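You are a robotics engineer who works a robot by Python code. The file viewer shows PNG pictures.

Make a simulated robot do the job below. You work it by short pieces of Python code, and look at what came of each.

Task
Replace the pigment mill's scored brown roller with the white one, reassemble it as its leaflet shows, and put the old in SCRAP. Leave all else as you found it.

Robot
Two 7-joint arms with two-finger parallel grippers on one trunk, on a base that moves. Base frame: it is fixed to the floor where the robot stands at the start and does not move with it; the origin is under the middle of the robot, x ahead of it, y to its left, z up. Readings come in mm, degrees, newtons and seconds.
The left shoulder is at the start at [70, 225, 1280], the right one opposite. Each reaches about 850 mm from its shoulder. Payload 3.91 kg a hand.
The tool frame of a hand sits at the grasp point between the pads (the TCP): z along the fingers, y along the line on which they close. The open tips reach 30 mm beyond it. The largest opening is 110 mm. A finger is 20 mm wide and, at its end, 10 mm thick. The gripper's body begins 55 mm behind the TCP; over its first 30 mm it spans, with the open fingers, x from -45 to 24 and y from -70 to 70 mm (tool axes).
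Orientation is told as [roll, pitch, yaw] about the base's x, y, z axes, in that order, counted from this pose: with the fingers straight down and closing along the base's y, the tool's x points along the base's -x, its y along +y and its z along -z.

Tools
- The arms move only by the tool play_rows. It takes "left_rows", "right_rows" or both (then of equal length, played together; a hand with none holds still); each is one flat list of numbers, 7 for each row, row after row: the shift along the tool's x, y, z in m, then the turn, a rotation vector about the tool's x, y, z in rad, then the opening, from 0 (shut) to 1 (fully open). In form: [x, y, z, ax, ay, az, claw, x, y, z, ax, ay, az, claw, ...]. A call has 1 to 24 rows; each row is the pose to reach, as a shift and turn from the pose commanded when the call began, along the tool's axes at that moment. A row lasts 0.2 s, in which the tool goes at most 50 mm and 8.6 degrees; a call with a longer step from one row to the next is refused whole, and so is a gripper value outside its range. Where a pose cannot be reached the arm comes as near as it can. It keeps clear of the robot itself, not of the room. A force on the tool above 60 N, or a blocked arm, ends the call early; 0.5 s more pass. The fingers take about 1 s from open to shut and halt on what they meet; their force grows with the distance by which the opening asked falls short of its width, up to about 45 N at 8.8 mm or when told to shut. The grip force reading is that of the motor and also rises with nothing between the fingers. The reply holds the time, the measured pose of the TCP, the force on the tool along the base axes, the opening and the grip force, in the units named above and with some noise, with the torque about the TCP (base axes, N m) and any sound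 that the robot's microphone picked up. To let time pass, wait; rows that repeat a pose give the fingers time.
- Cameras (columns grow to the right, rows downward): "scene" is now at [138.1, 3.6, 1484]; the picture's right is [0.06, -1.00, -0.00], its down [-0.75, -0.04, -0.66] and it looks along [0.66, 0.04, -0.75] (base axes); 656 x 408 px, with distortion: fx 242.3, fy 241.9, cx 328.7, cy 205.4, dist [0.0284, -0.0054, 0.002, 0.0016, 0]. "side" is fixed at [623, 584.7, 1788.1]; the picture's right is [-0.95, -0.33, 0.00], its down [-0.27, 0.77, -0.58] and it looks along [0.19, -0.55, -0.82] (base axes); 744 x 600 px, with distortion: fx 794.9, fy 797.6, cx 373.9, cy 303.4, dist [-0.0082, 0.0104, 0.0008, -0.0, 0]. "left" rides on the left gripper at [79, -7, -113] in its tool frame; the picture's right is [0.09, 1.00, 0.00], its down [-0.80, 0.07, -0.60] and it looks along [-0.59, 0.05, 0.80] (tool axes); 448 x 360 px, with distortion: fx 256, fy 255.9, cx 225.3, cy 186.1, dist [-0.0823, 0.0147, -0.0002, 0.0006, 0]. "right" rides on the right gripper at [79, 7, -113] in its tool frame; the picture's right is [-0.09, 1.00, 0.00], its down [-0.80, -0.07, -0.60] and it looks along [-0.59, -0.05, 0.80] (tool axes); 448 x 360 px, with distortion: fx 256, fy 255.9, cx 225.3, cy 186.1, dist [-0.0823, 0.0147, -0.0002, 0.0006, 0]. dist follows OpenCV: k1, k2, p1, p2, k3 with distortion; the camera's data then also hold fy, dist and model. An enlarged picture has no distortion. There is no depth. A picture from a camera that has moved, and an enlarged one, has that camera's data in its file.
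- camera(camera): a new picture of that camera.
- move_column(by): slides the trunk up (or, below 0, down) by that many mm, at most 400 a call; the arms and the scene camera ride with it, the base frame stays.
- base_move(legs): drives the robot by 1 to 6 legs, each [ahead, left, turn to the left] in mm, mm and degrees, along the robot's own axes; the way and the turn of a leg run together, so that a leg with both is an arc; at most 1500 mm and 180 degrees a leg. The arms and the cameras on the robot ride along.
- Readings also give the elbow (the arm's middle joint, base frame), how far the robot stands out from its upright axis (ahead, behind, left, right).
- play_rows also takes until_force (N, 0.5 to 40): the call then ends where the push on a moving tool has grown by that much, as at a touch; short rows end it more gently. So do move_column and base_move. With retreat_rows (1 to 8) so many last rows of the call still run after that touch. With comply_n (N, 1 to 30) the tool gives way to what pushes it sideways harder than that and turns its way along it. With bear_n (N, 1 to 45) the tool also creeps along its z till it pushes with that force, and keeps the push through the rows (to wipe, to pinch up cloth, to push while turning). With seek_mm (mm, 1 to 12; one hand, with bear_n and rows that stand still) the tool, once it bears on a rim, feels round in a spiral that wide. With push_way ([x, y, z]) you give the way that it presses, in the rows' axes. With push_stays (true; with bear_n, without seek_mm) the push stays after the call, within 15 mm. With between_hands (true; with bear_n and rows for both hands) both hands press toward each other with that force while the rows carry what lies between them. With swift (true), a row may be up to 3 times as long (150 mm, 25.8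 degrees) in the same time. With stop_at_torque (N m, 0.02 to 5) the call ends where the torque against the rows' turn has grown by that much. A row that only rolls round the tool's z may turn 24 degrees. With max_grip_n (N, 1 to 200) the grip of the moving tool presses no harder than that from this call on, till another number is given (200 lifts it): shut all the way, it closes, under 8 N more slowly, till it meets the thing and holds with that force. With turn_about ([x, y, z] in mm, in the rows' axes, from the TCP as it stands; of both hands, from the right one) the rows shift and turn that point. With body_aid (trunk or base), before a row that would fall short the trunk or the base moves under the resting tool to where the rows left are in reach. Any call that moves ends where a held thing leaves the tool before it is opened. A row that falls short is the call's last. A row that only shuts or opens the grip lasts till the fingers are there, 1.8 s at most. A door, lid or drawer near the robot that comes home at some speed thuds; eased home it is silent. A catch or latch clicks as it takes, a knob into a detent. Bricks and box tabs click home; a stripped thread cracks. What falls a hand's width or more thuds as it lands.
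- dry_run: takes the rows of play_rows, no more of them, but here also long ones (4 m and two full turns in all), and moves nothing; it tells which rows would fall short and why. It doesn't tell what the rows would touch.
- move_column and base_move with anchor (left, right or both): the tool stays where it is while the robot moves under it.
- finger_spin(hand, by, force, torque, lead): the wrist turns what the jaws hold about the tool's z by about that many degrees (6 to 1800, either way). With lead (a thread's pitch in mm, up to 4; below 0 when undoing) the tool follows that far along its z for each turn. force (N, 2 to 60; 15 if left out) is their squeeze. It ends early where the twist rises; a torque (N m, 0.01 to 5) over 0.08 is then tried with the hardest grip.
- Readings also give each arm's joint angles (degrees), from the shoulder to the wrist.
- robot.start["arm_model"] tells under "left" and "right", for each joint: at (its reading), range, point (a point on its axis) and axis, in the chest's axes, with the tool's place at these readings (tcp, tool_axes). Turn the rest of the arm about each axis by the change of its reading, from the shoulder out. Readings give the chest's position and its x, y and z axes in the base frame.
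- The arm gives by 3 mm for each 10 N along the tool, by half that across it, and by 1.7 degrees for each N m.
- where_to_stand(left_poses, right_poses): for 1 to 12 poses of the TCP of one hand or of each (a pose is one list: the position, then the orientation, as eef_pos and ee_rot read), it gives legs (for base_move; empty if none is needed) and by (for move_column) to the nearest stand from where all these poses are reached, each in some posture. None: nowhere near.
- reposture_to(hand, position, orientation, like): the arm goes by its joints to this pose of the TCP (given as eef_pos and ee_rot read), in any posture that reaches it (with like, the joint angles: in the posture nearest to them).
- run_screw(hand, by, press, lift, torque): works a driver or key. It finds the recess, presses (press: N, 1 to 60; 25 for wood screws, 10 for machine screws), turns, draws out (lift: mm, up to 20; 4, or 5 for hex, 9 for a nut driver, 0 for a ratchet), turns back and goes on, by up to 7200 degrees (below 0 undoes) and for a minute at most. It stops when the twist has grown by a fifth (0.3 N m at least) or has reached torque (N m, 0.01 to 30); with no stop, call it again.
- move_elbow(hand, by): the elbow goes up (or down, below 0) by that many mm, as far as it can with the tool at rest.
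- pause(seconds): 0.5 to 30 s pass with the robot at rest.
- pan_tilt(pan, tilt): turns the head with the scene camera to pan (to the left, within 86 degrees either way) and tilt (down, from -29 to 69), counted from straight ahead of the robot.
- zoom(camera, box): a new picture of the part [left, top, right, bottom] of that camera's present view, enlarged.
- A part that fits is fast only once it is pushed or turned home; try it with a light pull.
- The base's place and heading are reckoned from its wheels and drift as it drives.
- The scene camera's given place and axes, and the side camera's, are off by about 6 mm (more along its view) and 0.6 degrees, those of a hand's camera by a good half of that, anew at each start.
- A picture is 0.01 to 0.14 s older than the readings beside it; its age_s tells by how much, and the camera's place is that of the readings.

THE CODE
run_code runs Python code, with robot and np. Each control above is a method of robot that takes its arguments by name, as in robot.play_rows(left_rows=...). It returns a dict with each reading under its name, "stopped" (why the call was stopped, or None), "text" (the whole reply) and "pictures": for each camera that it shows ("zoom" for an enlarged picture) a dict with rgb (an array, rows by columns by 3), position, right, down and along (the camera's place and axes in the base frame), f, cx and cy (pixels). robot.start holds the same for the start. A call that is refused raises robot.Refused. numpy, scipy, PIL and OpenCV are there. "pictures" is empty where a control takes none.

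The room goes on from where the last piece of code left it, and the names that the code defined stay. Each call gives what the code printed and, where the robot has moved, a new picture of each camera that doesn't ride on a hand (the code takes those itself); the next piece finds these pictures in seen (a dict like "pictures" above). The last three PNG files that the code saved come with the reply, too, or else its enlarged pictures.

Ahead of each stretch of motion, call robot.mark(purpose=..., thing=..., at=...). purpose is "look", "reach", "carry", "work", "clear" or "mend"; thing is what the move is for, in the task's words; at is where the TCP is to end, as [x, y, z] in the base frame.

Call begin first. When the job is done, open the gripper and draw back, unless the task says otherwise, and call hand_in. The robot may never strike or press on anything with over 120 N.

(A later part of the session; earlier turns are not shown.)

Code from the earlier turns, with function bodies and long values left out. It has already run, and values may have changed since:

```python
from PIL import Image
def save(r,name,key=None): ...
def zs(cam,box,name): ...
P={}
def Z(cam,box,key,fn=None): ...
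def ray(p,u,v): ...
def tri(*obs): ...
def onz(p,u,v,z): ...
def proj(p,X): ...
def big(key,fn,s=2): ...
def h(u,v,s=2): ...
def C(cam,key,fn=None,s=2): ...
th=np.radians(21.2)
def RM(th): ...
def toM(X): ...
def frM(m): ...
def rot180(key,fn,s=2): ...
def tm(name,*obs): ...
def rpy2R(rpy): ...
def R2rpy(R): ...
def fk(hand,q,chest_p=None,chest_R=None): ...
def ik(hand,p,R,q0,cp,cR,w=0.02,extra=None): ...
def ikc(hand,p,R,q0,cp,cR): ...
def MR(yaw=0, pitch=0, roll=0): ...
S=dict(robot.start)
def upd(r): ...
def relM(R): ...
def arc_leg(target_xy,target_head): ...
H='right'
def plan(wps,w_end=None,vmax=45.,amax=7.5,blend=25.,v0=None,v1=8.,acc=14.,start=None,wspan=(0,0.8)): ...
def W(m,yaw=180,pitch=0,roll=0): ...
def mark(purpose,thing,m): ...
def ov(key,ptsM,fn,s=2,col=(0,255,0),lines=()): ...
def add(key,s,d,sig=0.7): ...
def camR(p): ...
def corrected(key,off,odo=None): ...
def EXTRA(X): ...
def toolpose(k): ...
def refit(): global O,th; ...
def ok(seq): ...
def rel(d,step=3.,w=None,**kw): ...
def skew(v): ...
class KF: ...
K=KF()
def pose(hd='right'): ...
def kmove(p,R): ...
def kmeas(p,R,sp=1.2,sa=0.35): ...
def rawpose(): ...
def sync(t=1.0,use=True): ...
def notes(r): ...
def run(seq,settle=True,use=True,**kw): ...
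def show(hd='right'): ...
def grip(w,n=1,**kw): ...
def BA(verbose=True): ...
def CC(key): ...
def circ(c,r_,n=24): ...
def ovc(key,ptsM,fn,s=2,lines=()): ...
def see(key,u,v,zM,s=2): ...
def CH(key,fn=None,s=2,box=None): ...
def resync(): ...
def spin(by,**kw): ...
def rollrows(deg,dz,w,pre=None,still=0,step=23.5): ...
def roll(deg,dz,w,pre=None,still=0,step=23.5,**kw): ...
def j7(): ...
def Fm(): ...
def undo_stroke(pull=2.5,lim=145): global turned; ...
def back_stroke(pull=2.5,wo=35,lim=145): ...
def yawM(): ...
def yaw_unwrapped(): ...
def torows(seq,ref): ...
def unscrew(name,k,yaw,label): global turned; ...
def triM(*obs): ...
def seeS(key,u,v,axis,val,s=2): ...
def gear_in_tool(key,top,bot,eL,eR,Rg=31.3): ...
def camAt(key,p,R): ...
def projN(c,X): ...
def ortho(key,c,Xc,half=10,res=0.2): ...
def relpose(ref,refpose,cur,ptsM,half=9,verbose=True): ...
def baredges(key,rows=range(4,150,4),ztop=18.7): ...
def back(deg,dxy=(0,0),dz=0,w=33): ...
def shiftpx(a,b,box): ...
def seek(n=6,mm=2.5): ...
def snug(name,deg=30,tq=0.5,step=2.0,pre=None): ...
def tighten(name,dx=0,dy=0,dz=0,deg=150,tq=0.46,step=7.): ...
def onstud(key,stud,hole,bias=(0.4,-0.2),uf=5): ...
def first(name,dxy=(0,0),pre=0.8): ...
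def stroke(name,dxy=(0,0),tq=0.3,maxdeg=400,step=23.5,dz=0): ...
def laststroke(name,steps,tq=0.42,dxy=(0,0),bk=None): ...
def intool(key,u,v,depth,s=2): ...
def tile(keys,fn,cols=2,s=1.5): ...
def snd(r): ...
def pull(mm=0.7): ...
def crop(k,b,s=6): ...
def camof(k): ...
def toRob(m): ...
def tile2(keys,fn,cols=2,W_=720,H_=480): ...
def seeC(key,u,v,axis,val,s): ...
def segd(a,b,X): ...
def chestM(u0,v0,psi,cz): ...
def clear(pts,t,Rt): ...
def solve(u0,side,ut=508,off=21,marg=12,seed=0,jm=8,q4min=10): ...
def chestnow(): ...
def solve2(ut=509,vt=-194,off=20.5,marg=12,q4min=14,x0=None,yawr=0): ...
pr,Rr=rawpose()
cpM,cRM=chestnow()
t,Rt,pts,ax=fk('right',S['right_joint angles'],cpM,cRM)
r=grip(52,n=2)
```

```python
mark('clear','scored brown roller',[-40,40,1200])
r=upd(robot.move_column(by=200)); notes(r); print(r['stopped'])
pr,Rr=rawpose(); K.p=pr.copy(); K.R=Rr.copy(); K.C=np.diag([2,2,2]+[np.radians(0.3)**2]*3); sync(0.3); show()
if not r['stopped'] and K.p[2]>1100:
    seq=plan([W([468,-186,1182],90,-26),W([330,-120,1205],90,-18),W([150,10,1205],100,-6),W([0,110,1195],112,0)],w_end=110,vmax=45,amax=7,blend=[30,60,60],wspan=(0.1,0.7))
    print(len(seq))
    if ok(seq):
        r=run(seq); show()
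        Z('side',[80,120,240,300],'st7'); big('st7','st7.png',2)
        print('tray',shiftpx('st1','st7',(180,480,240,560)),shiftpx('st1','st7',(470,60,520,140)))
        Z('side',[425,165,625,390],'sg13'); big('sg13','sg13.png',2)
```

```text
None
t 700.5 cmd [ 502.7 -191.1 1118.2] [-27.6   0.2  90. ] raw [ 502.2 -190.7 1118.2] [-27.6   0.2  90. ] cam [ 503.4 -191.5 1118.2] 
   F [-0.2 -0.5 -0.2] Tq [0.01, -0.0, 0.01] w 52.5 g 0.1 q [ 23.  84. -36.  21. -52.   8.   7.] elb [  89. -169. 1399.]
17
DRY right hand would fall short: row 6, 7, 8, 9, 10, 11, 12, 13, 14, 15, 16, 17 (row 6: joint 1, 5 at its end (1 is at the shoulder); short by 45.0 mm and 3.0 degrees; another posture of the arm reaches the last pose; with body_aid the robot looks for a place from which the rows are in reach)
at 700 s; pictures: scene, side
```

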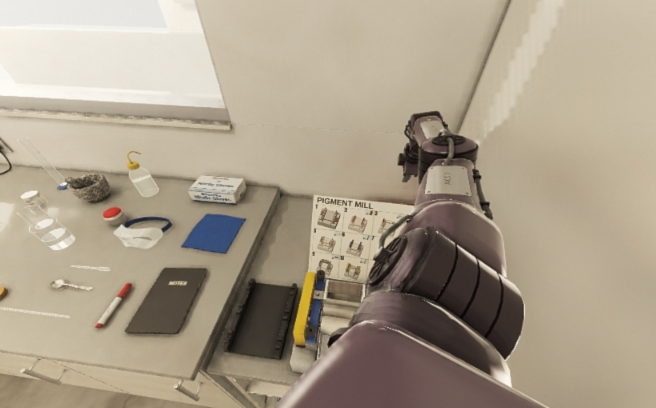

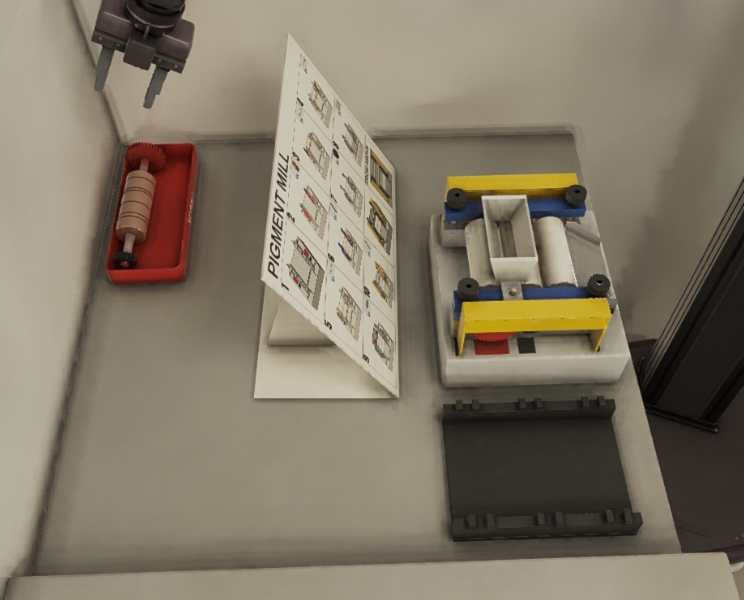

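```python
def dr(seq):
    ref=pose(H); k=max(1,int(np.ceil(len(seq)/24))); sub=seq[::-1][::k][::-1]
    return robot.dry_run(right_rows=torows(sub,ref))['text']
cands={
 'a':[W([470,-186,1178],90,-26),W([330,-120,1203],90,-18),W([170,30,1200],100,-8),W([11,159,1180],118,0)],
 'b':[W([470,-190,1180],90,-27),W([330,-180,1200],90,-25),W([180,-150,1200],90,-15)],
 'c':[W([470,-170,1180],90,-27),W([350,-40,1200],100,-22),W([150,150,1200],120,-5)],
 'd':[W([465,-190,1185],90,-20),W([330,-180,1200],90,-5),W([150,-150,1200],90,0)],
 'e':[W([480,-190,1190],90,-35),W([350,-170,1215],90,-40),W([200,-120,1215],90,-35)],
}
SQ={}
for k,w_ in cands.items():
    SQ[k]=plan(w_,w_end=110,vmax=36,amax=6,blend=40,wspan=(0.1,0.7),v0=8,acc=8); print(k,len(SQ[k]),dr(SQ[k])[:260])
```

```text
a 22 every row is in reach
b 15 every row is in reach
c 19 every row is in reach
d 15 right hand would fall short: row 6, 7, 8, 9, 10, 11, 12, 13, 14, 15 (row 6: joint 1, 5 at its end (1 is at the shoulder); short by 37.0 mm and 4.0 degrees; another posture of the arm reaches the last pose; with body_aid the robot looks for a place from which t
e 15 every row is in reach
at 700 s; pictures: scene, side
```

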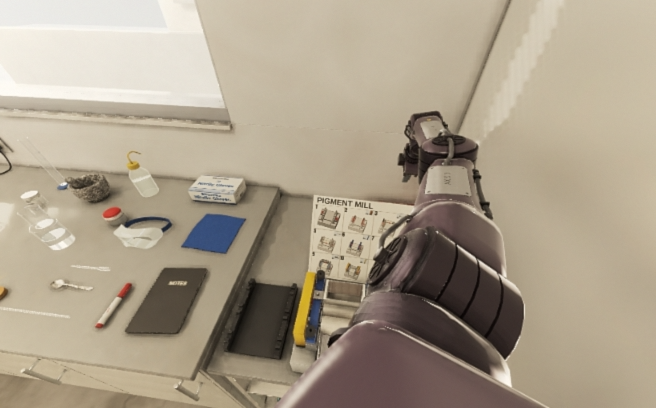

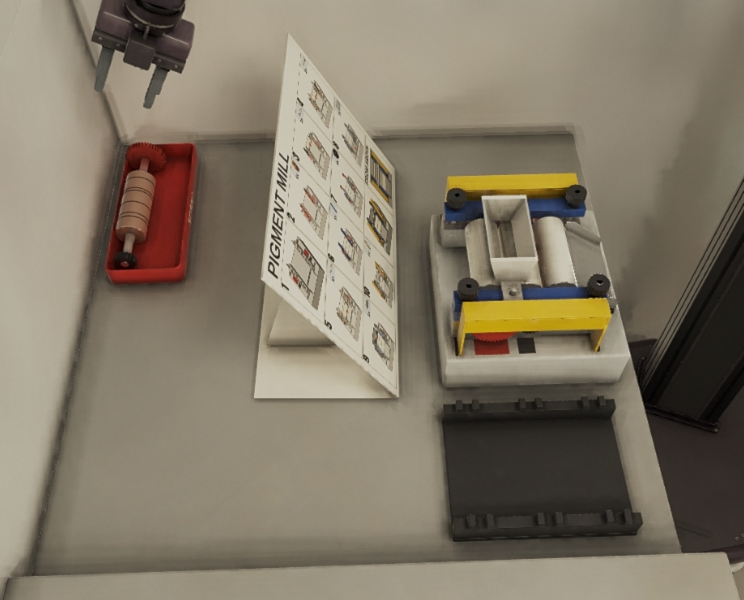

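```python
for dzz in (0,12):
  for pt in (0,-5,5):
    w_=[W([478,-160,1182+dzz],92,-28+pt/2),W([385,-10,1203+dzz],102,-25+pt),W([190,150,1203+dzz],118,-10+pt),W([40,175,1190],122,0)]
    s_=plan(w_,w_end=110,vmax=38,amax=6,blend=[30,60,60],wspan=(0.1,0.7),v0=8,acc=8); print(dzz,pt,len(s_),dr(s_)[:200])
    if dzz==0 and pt==-5: seqB=s_
```

```text
0 0 22 every row is in reach
0 -5 22 every row is in reach
0 5 22 right hand would fall short: row 10, 11, 12, 13, 14, 15, 16, 17, 18, 19, 20, 21, 22 (row 10: joint 1, 5 at its end (1 is at the shoulder); short by 25.0 mm and 2.0 degrees; another posture of the arm 
12 0 22 every row is in reach
12 -5 22 every row is in reach
12 5 22 right hand would fall short: row 9, 10, 11, 12, 13, 14, 15, 16, 17, 18, 19, 20, 21, 22 (row 9: joint 1, 5 at its end (1 is at the shoulder); short by 12.0 mm and 1.0 degrees; another posture of the ar
at 700 s; pictures: scene, side
```

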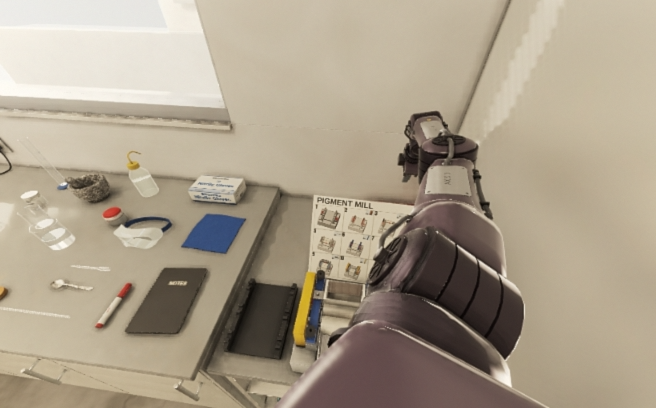

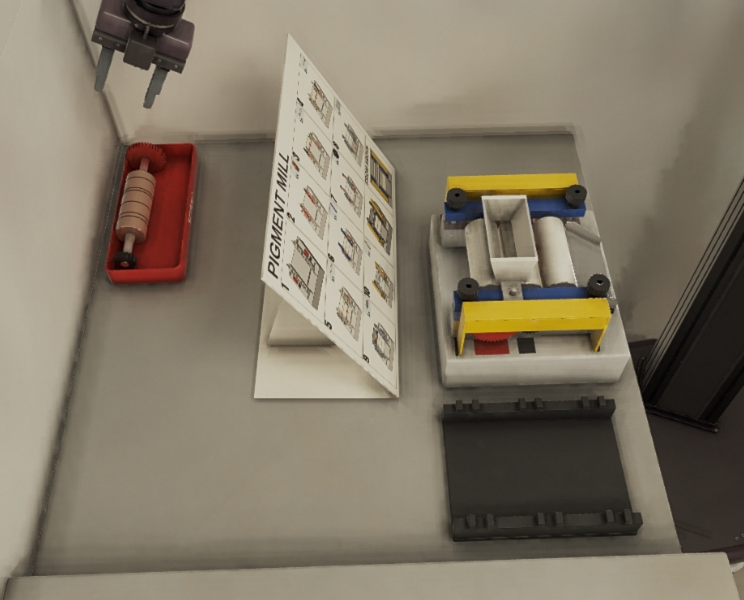

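```python
w_=[W([478,-160,1186],92,-32),W([385,-10,1208],102,-33),W([190,150,1208],118,-18),W([50,180,1195],122,-4)]
seq=plan(w_,w_end=110,vmax=38,amax=6,blend=[30,60,60],wspan=(0.1,0.7),v0=8,acc=8)
if ok(seq):
    mark('clear','scored brown roller',[50,180,1195])
    r=run(seq); show(); snd(r)
    Z('side',[80,120,240,300],'st7'); big('st7','st7.png',2)
    print('tray',shiftpx('st1','st7',(180,480,240,560)),shiftpx('st1','st7',(470,60,520,140)))
    Z('side',[425,165,625,390],'sg13'); big('sg13','sg13.png',2)
    Z('side',[240,20,420,420],'st8'); print('leaflet',shiftpx('st2','st8',(255,370,290,410)),shiftpx('st2','st8',(245,550,280,580)))
```

```text
t 705.8 cmd [  47.3  179.2 1193.7] [ -3.4   2.3 122.1] raw [  45.5  179.7 1193.8] [ -3.5   2.5 122. ] cam [  45.5  180.2 1194.1] 
   F [ 0.4  0.1 -0.3] Tq [0.02, -0.03, 0.01] w 110.2 g 0.2 q [-31. 122.  22. 120. -67.  13.  84.] elb [  76.  -86. 1571.]
['t: 705.8']
tray (-1.0, 0.2, 0.87) (-7.8, -0.4, 0.98)
leaflet (0.0, 0.0, 1.0) (0.0, 0.0, 1.0)
at 706 s; pictures: scene, side, st7.png, sg13.png
```

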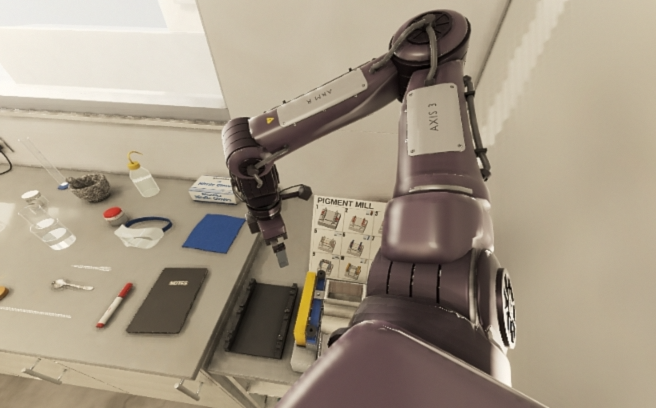

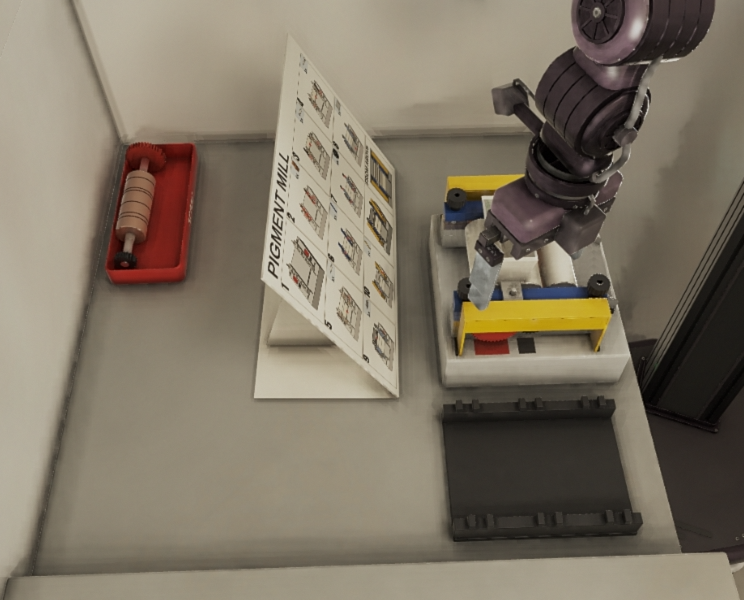

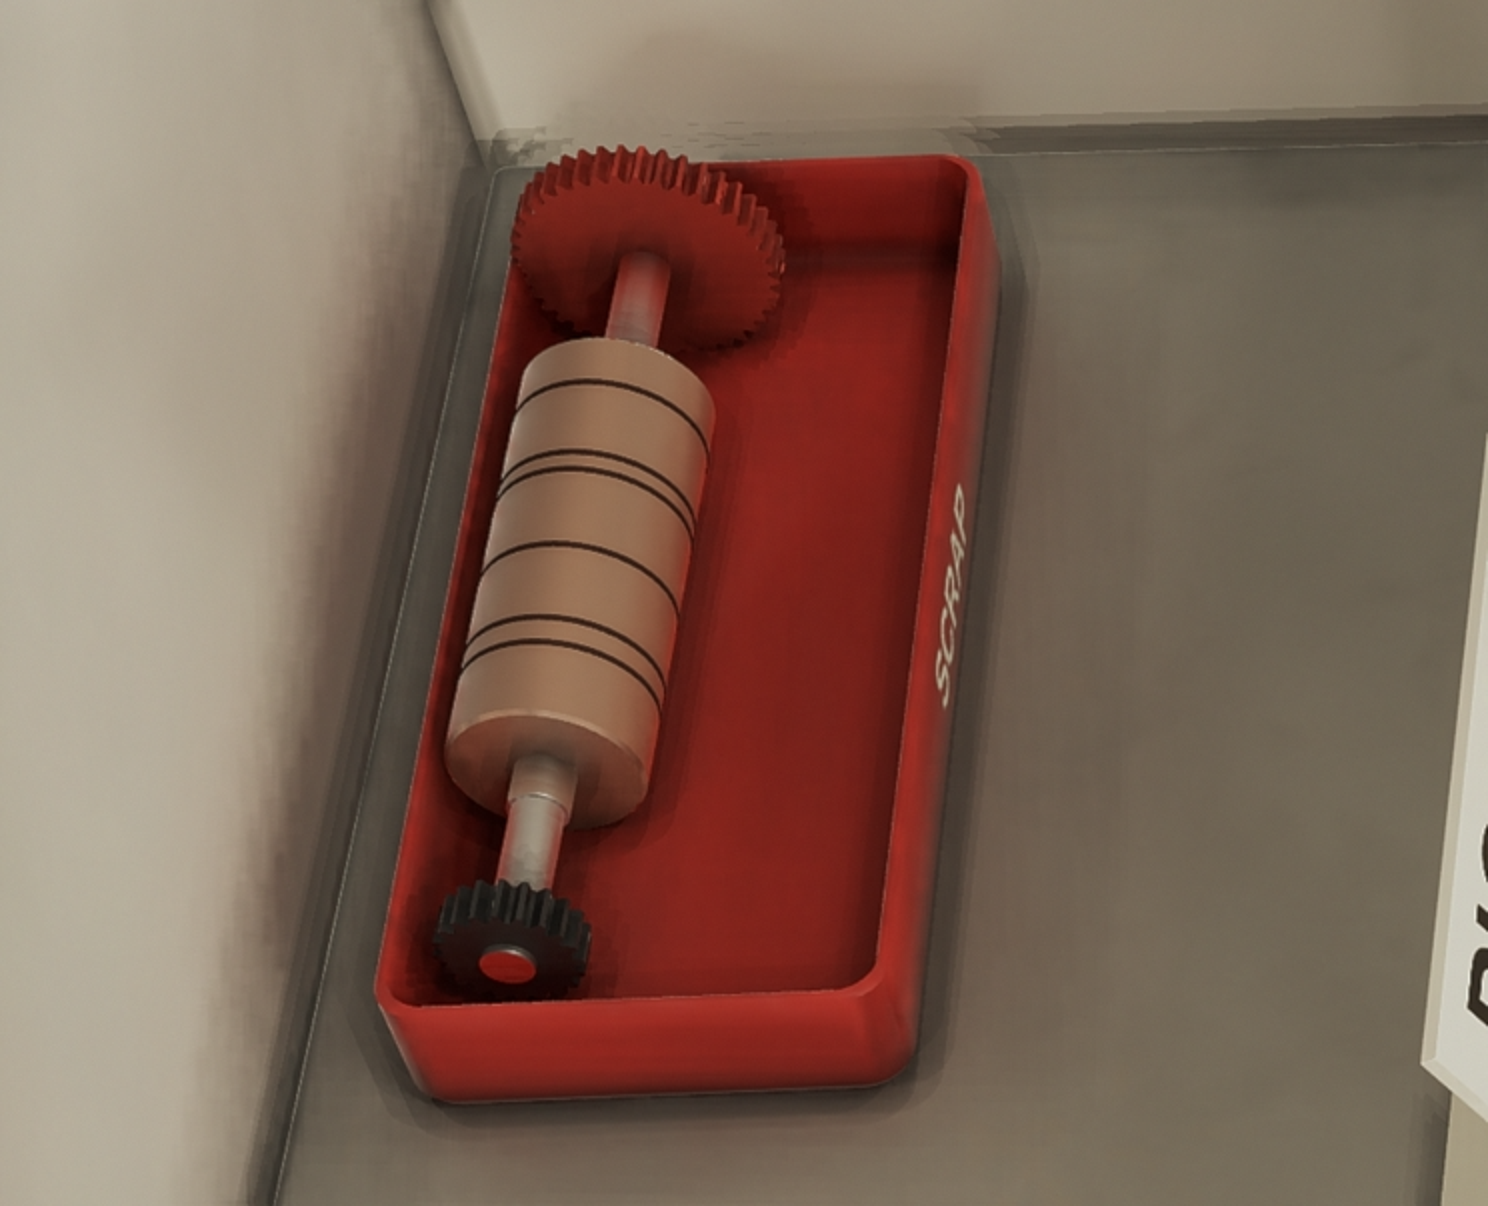

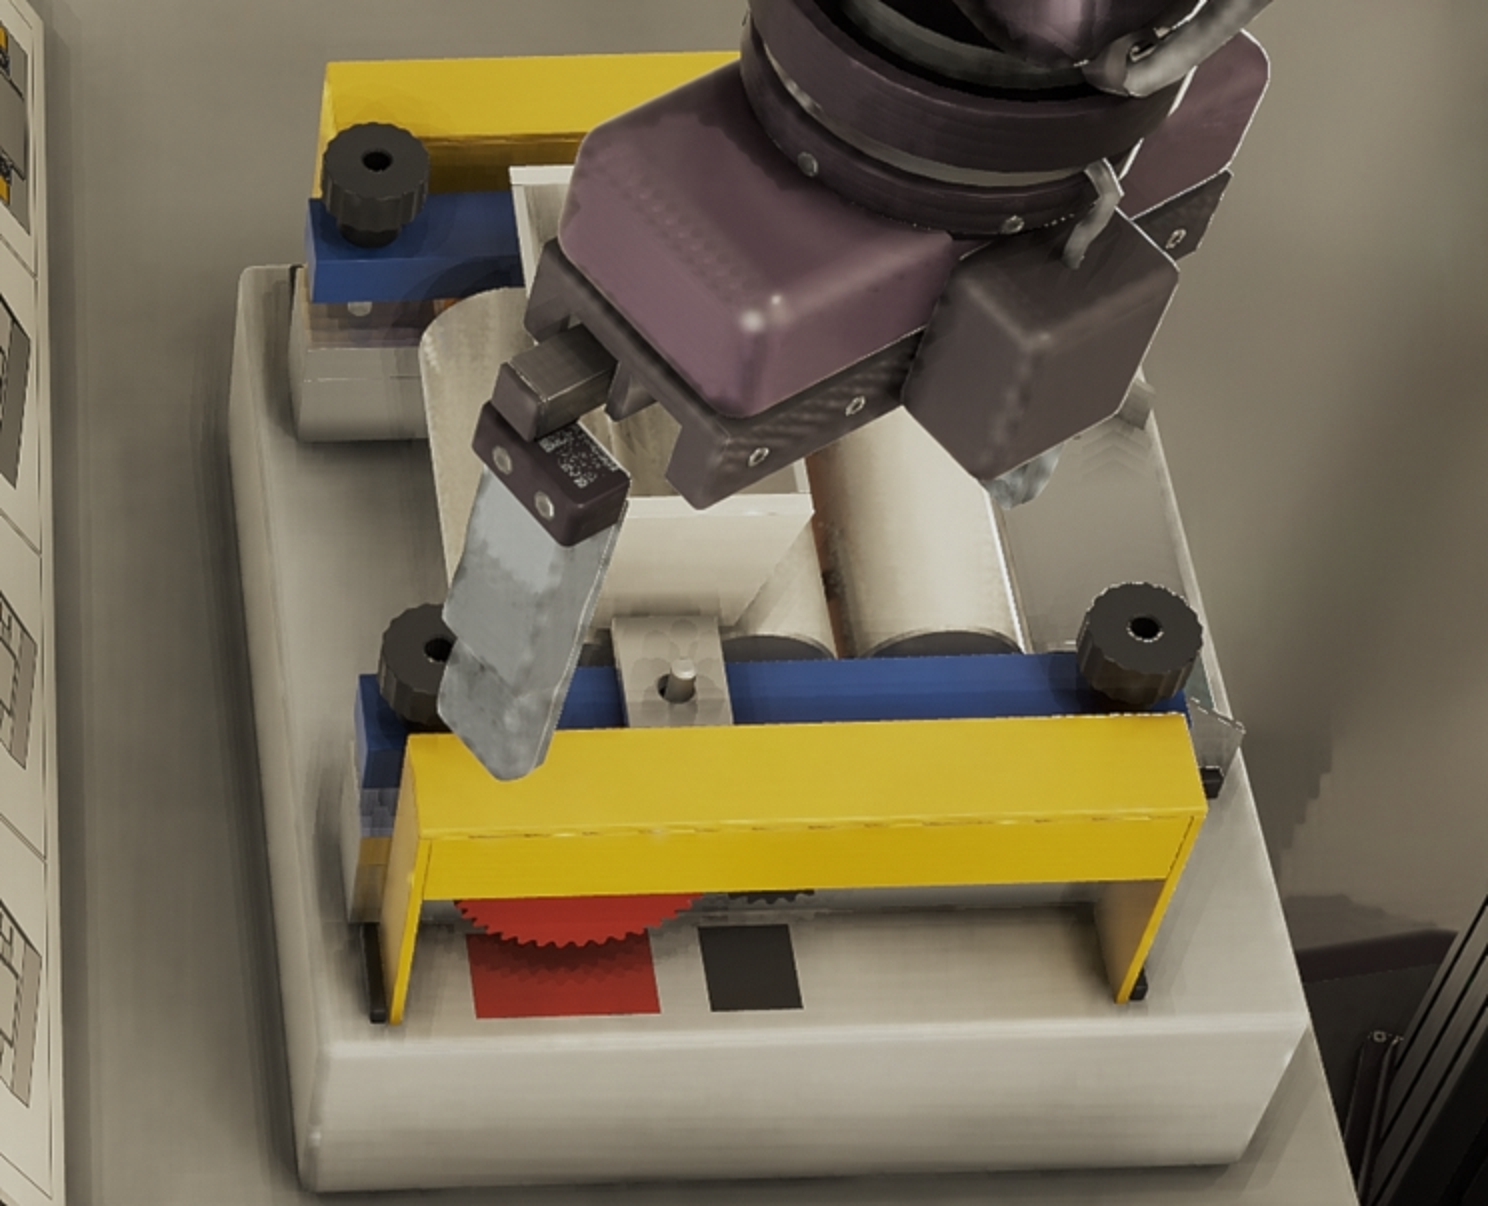

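```python
P['sideN']=robot.camera(camera='side')['pictures']['side']
T_=Image.new('RGB',(1488,600)); T_.paste(Image.fromarray(P['side0']['rgb']),(0,0)); T_.paste(Image.fromarray(P['sideN']['rgb']),(744,0)); T_.save('a.png')
print('rack',shiftpx('side0','sideN',(590,515,650,545)),'mill',shiftpx('side0','sideN',(432,365,470,395)),'leaflet',shiftpx('side0','sideN',(245,380,275,410)))
P['sceneN']=robot.camera(camera='scene')['pictures']['scene']; tile2(['scene0','sceneN'],'b.png')
```

```text
rack (0.0, 0.0, 0.99) mill (2.8, 15.6, 0.45) leaflet (0.0, 0.0, 1.0)
at 706 s; pictures: a.png, b.png
```

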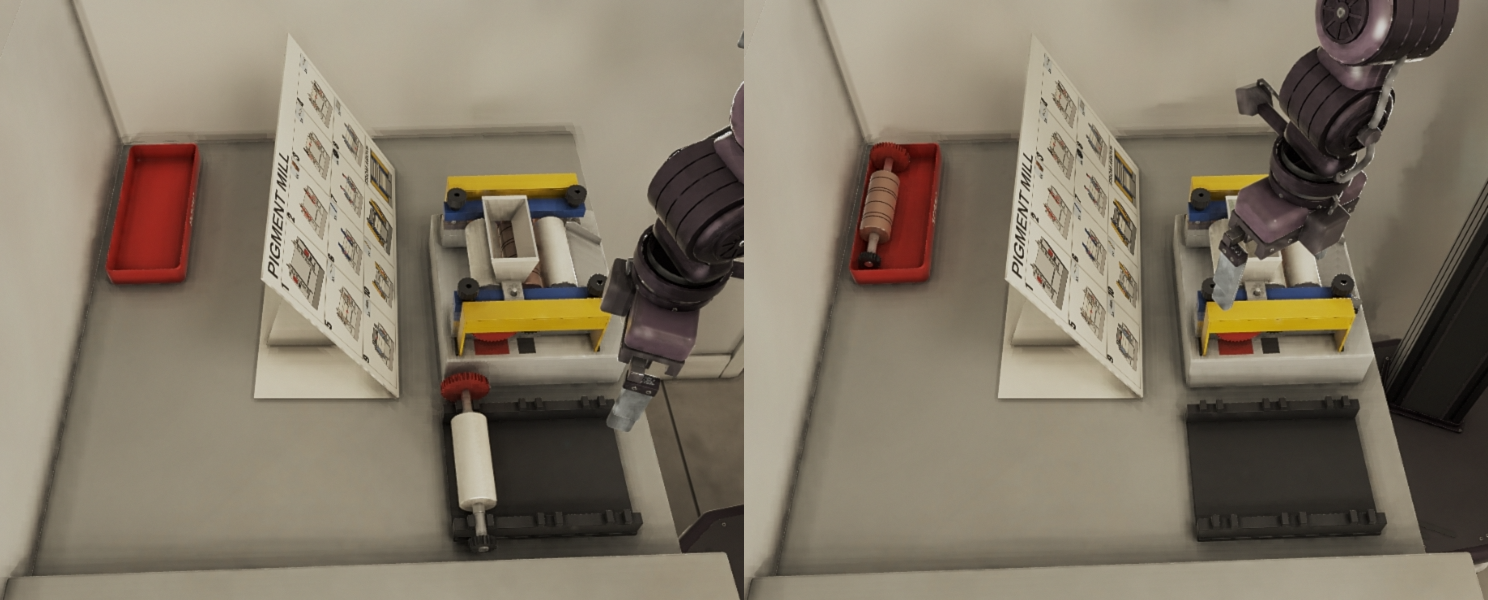

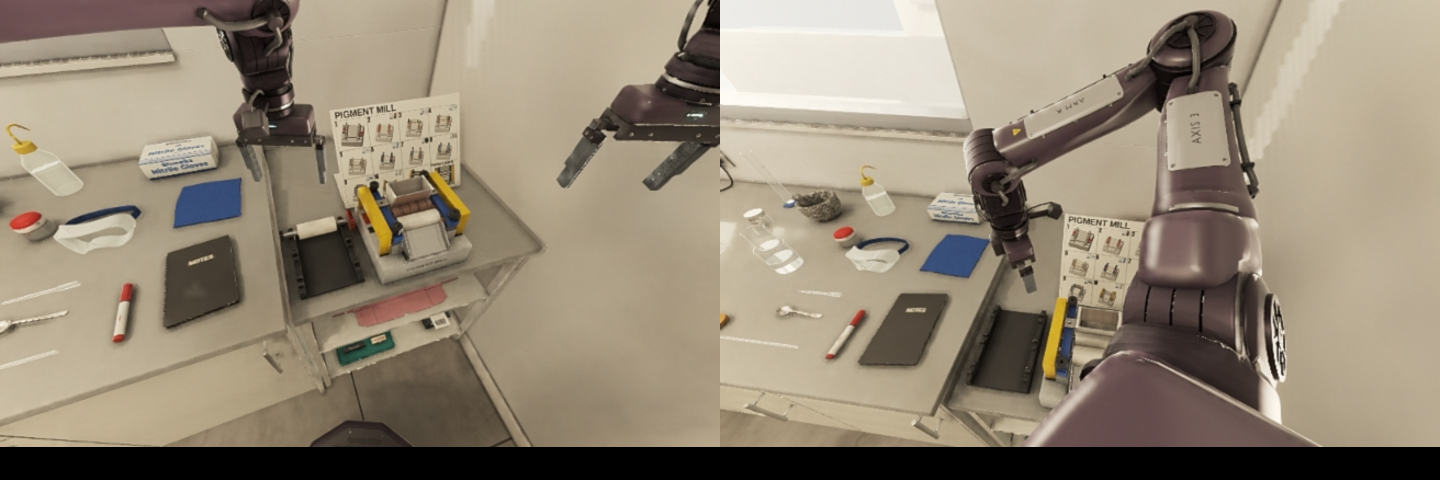

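Request:
hand_in()

```text
Handed in.
```

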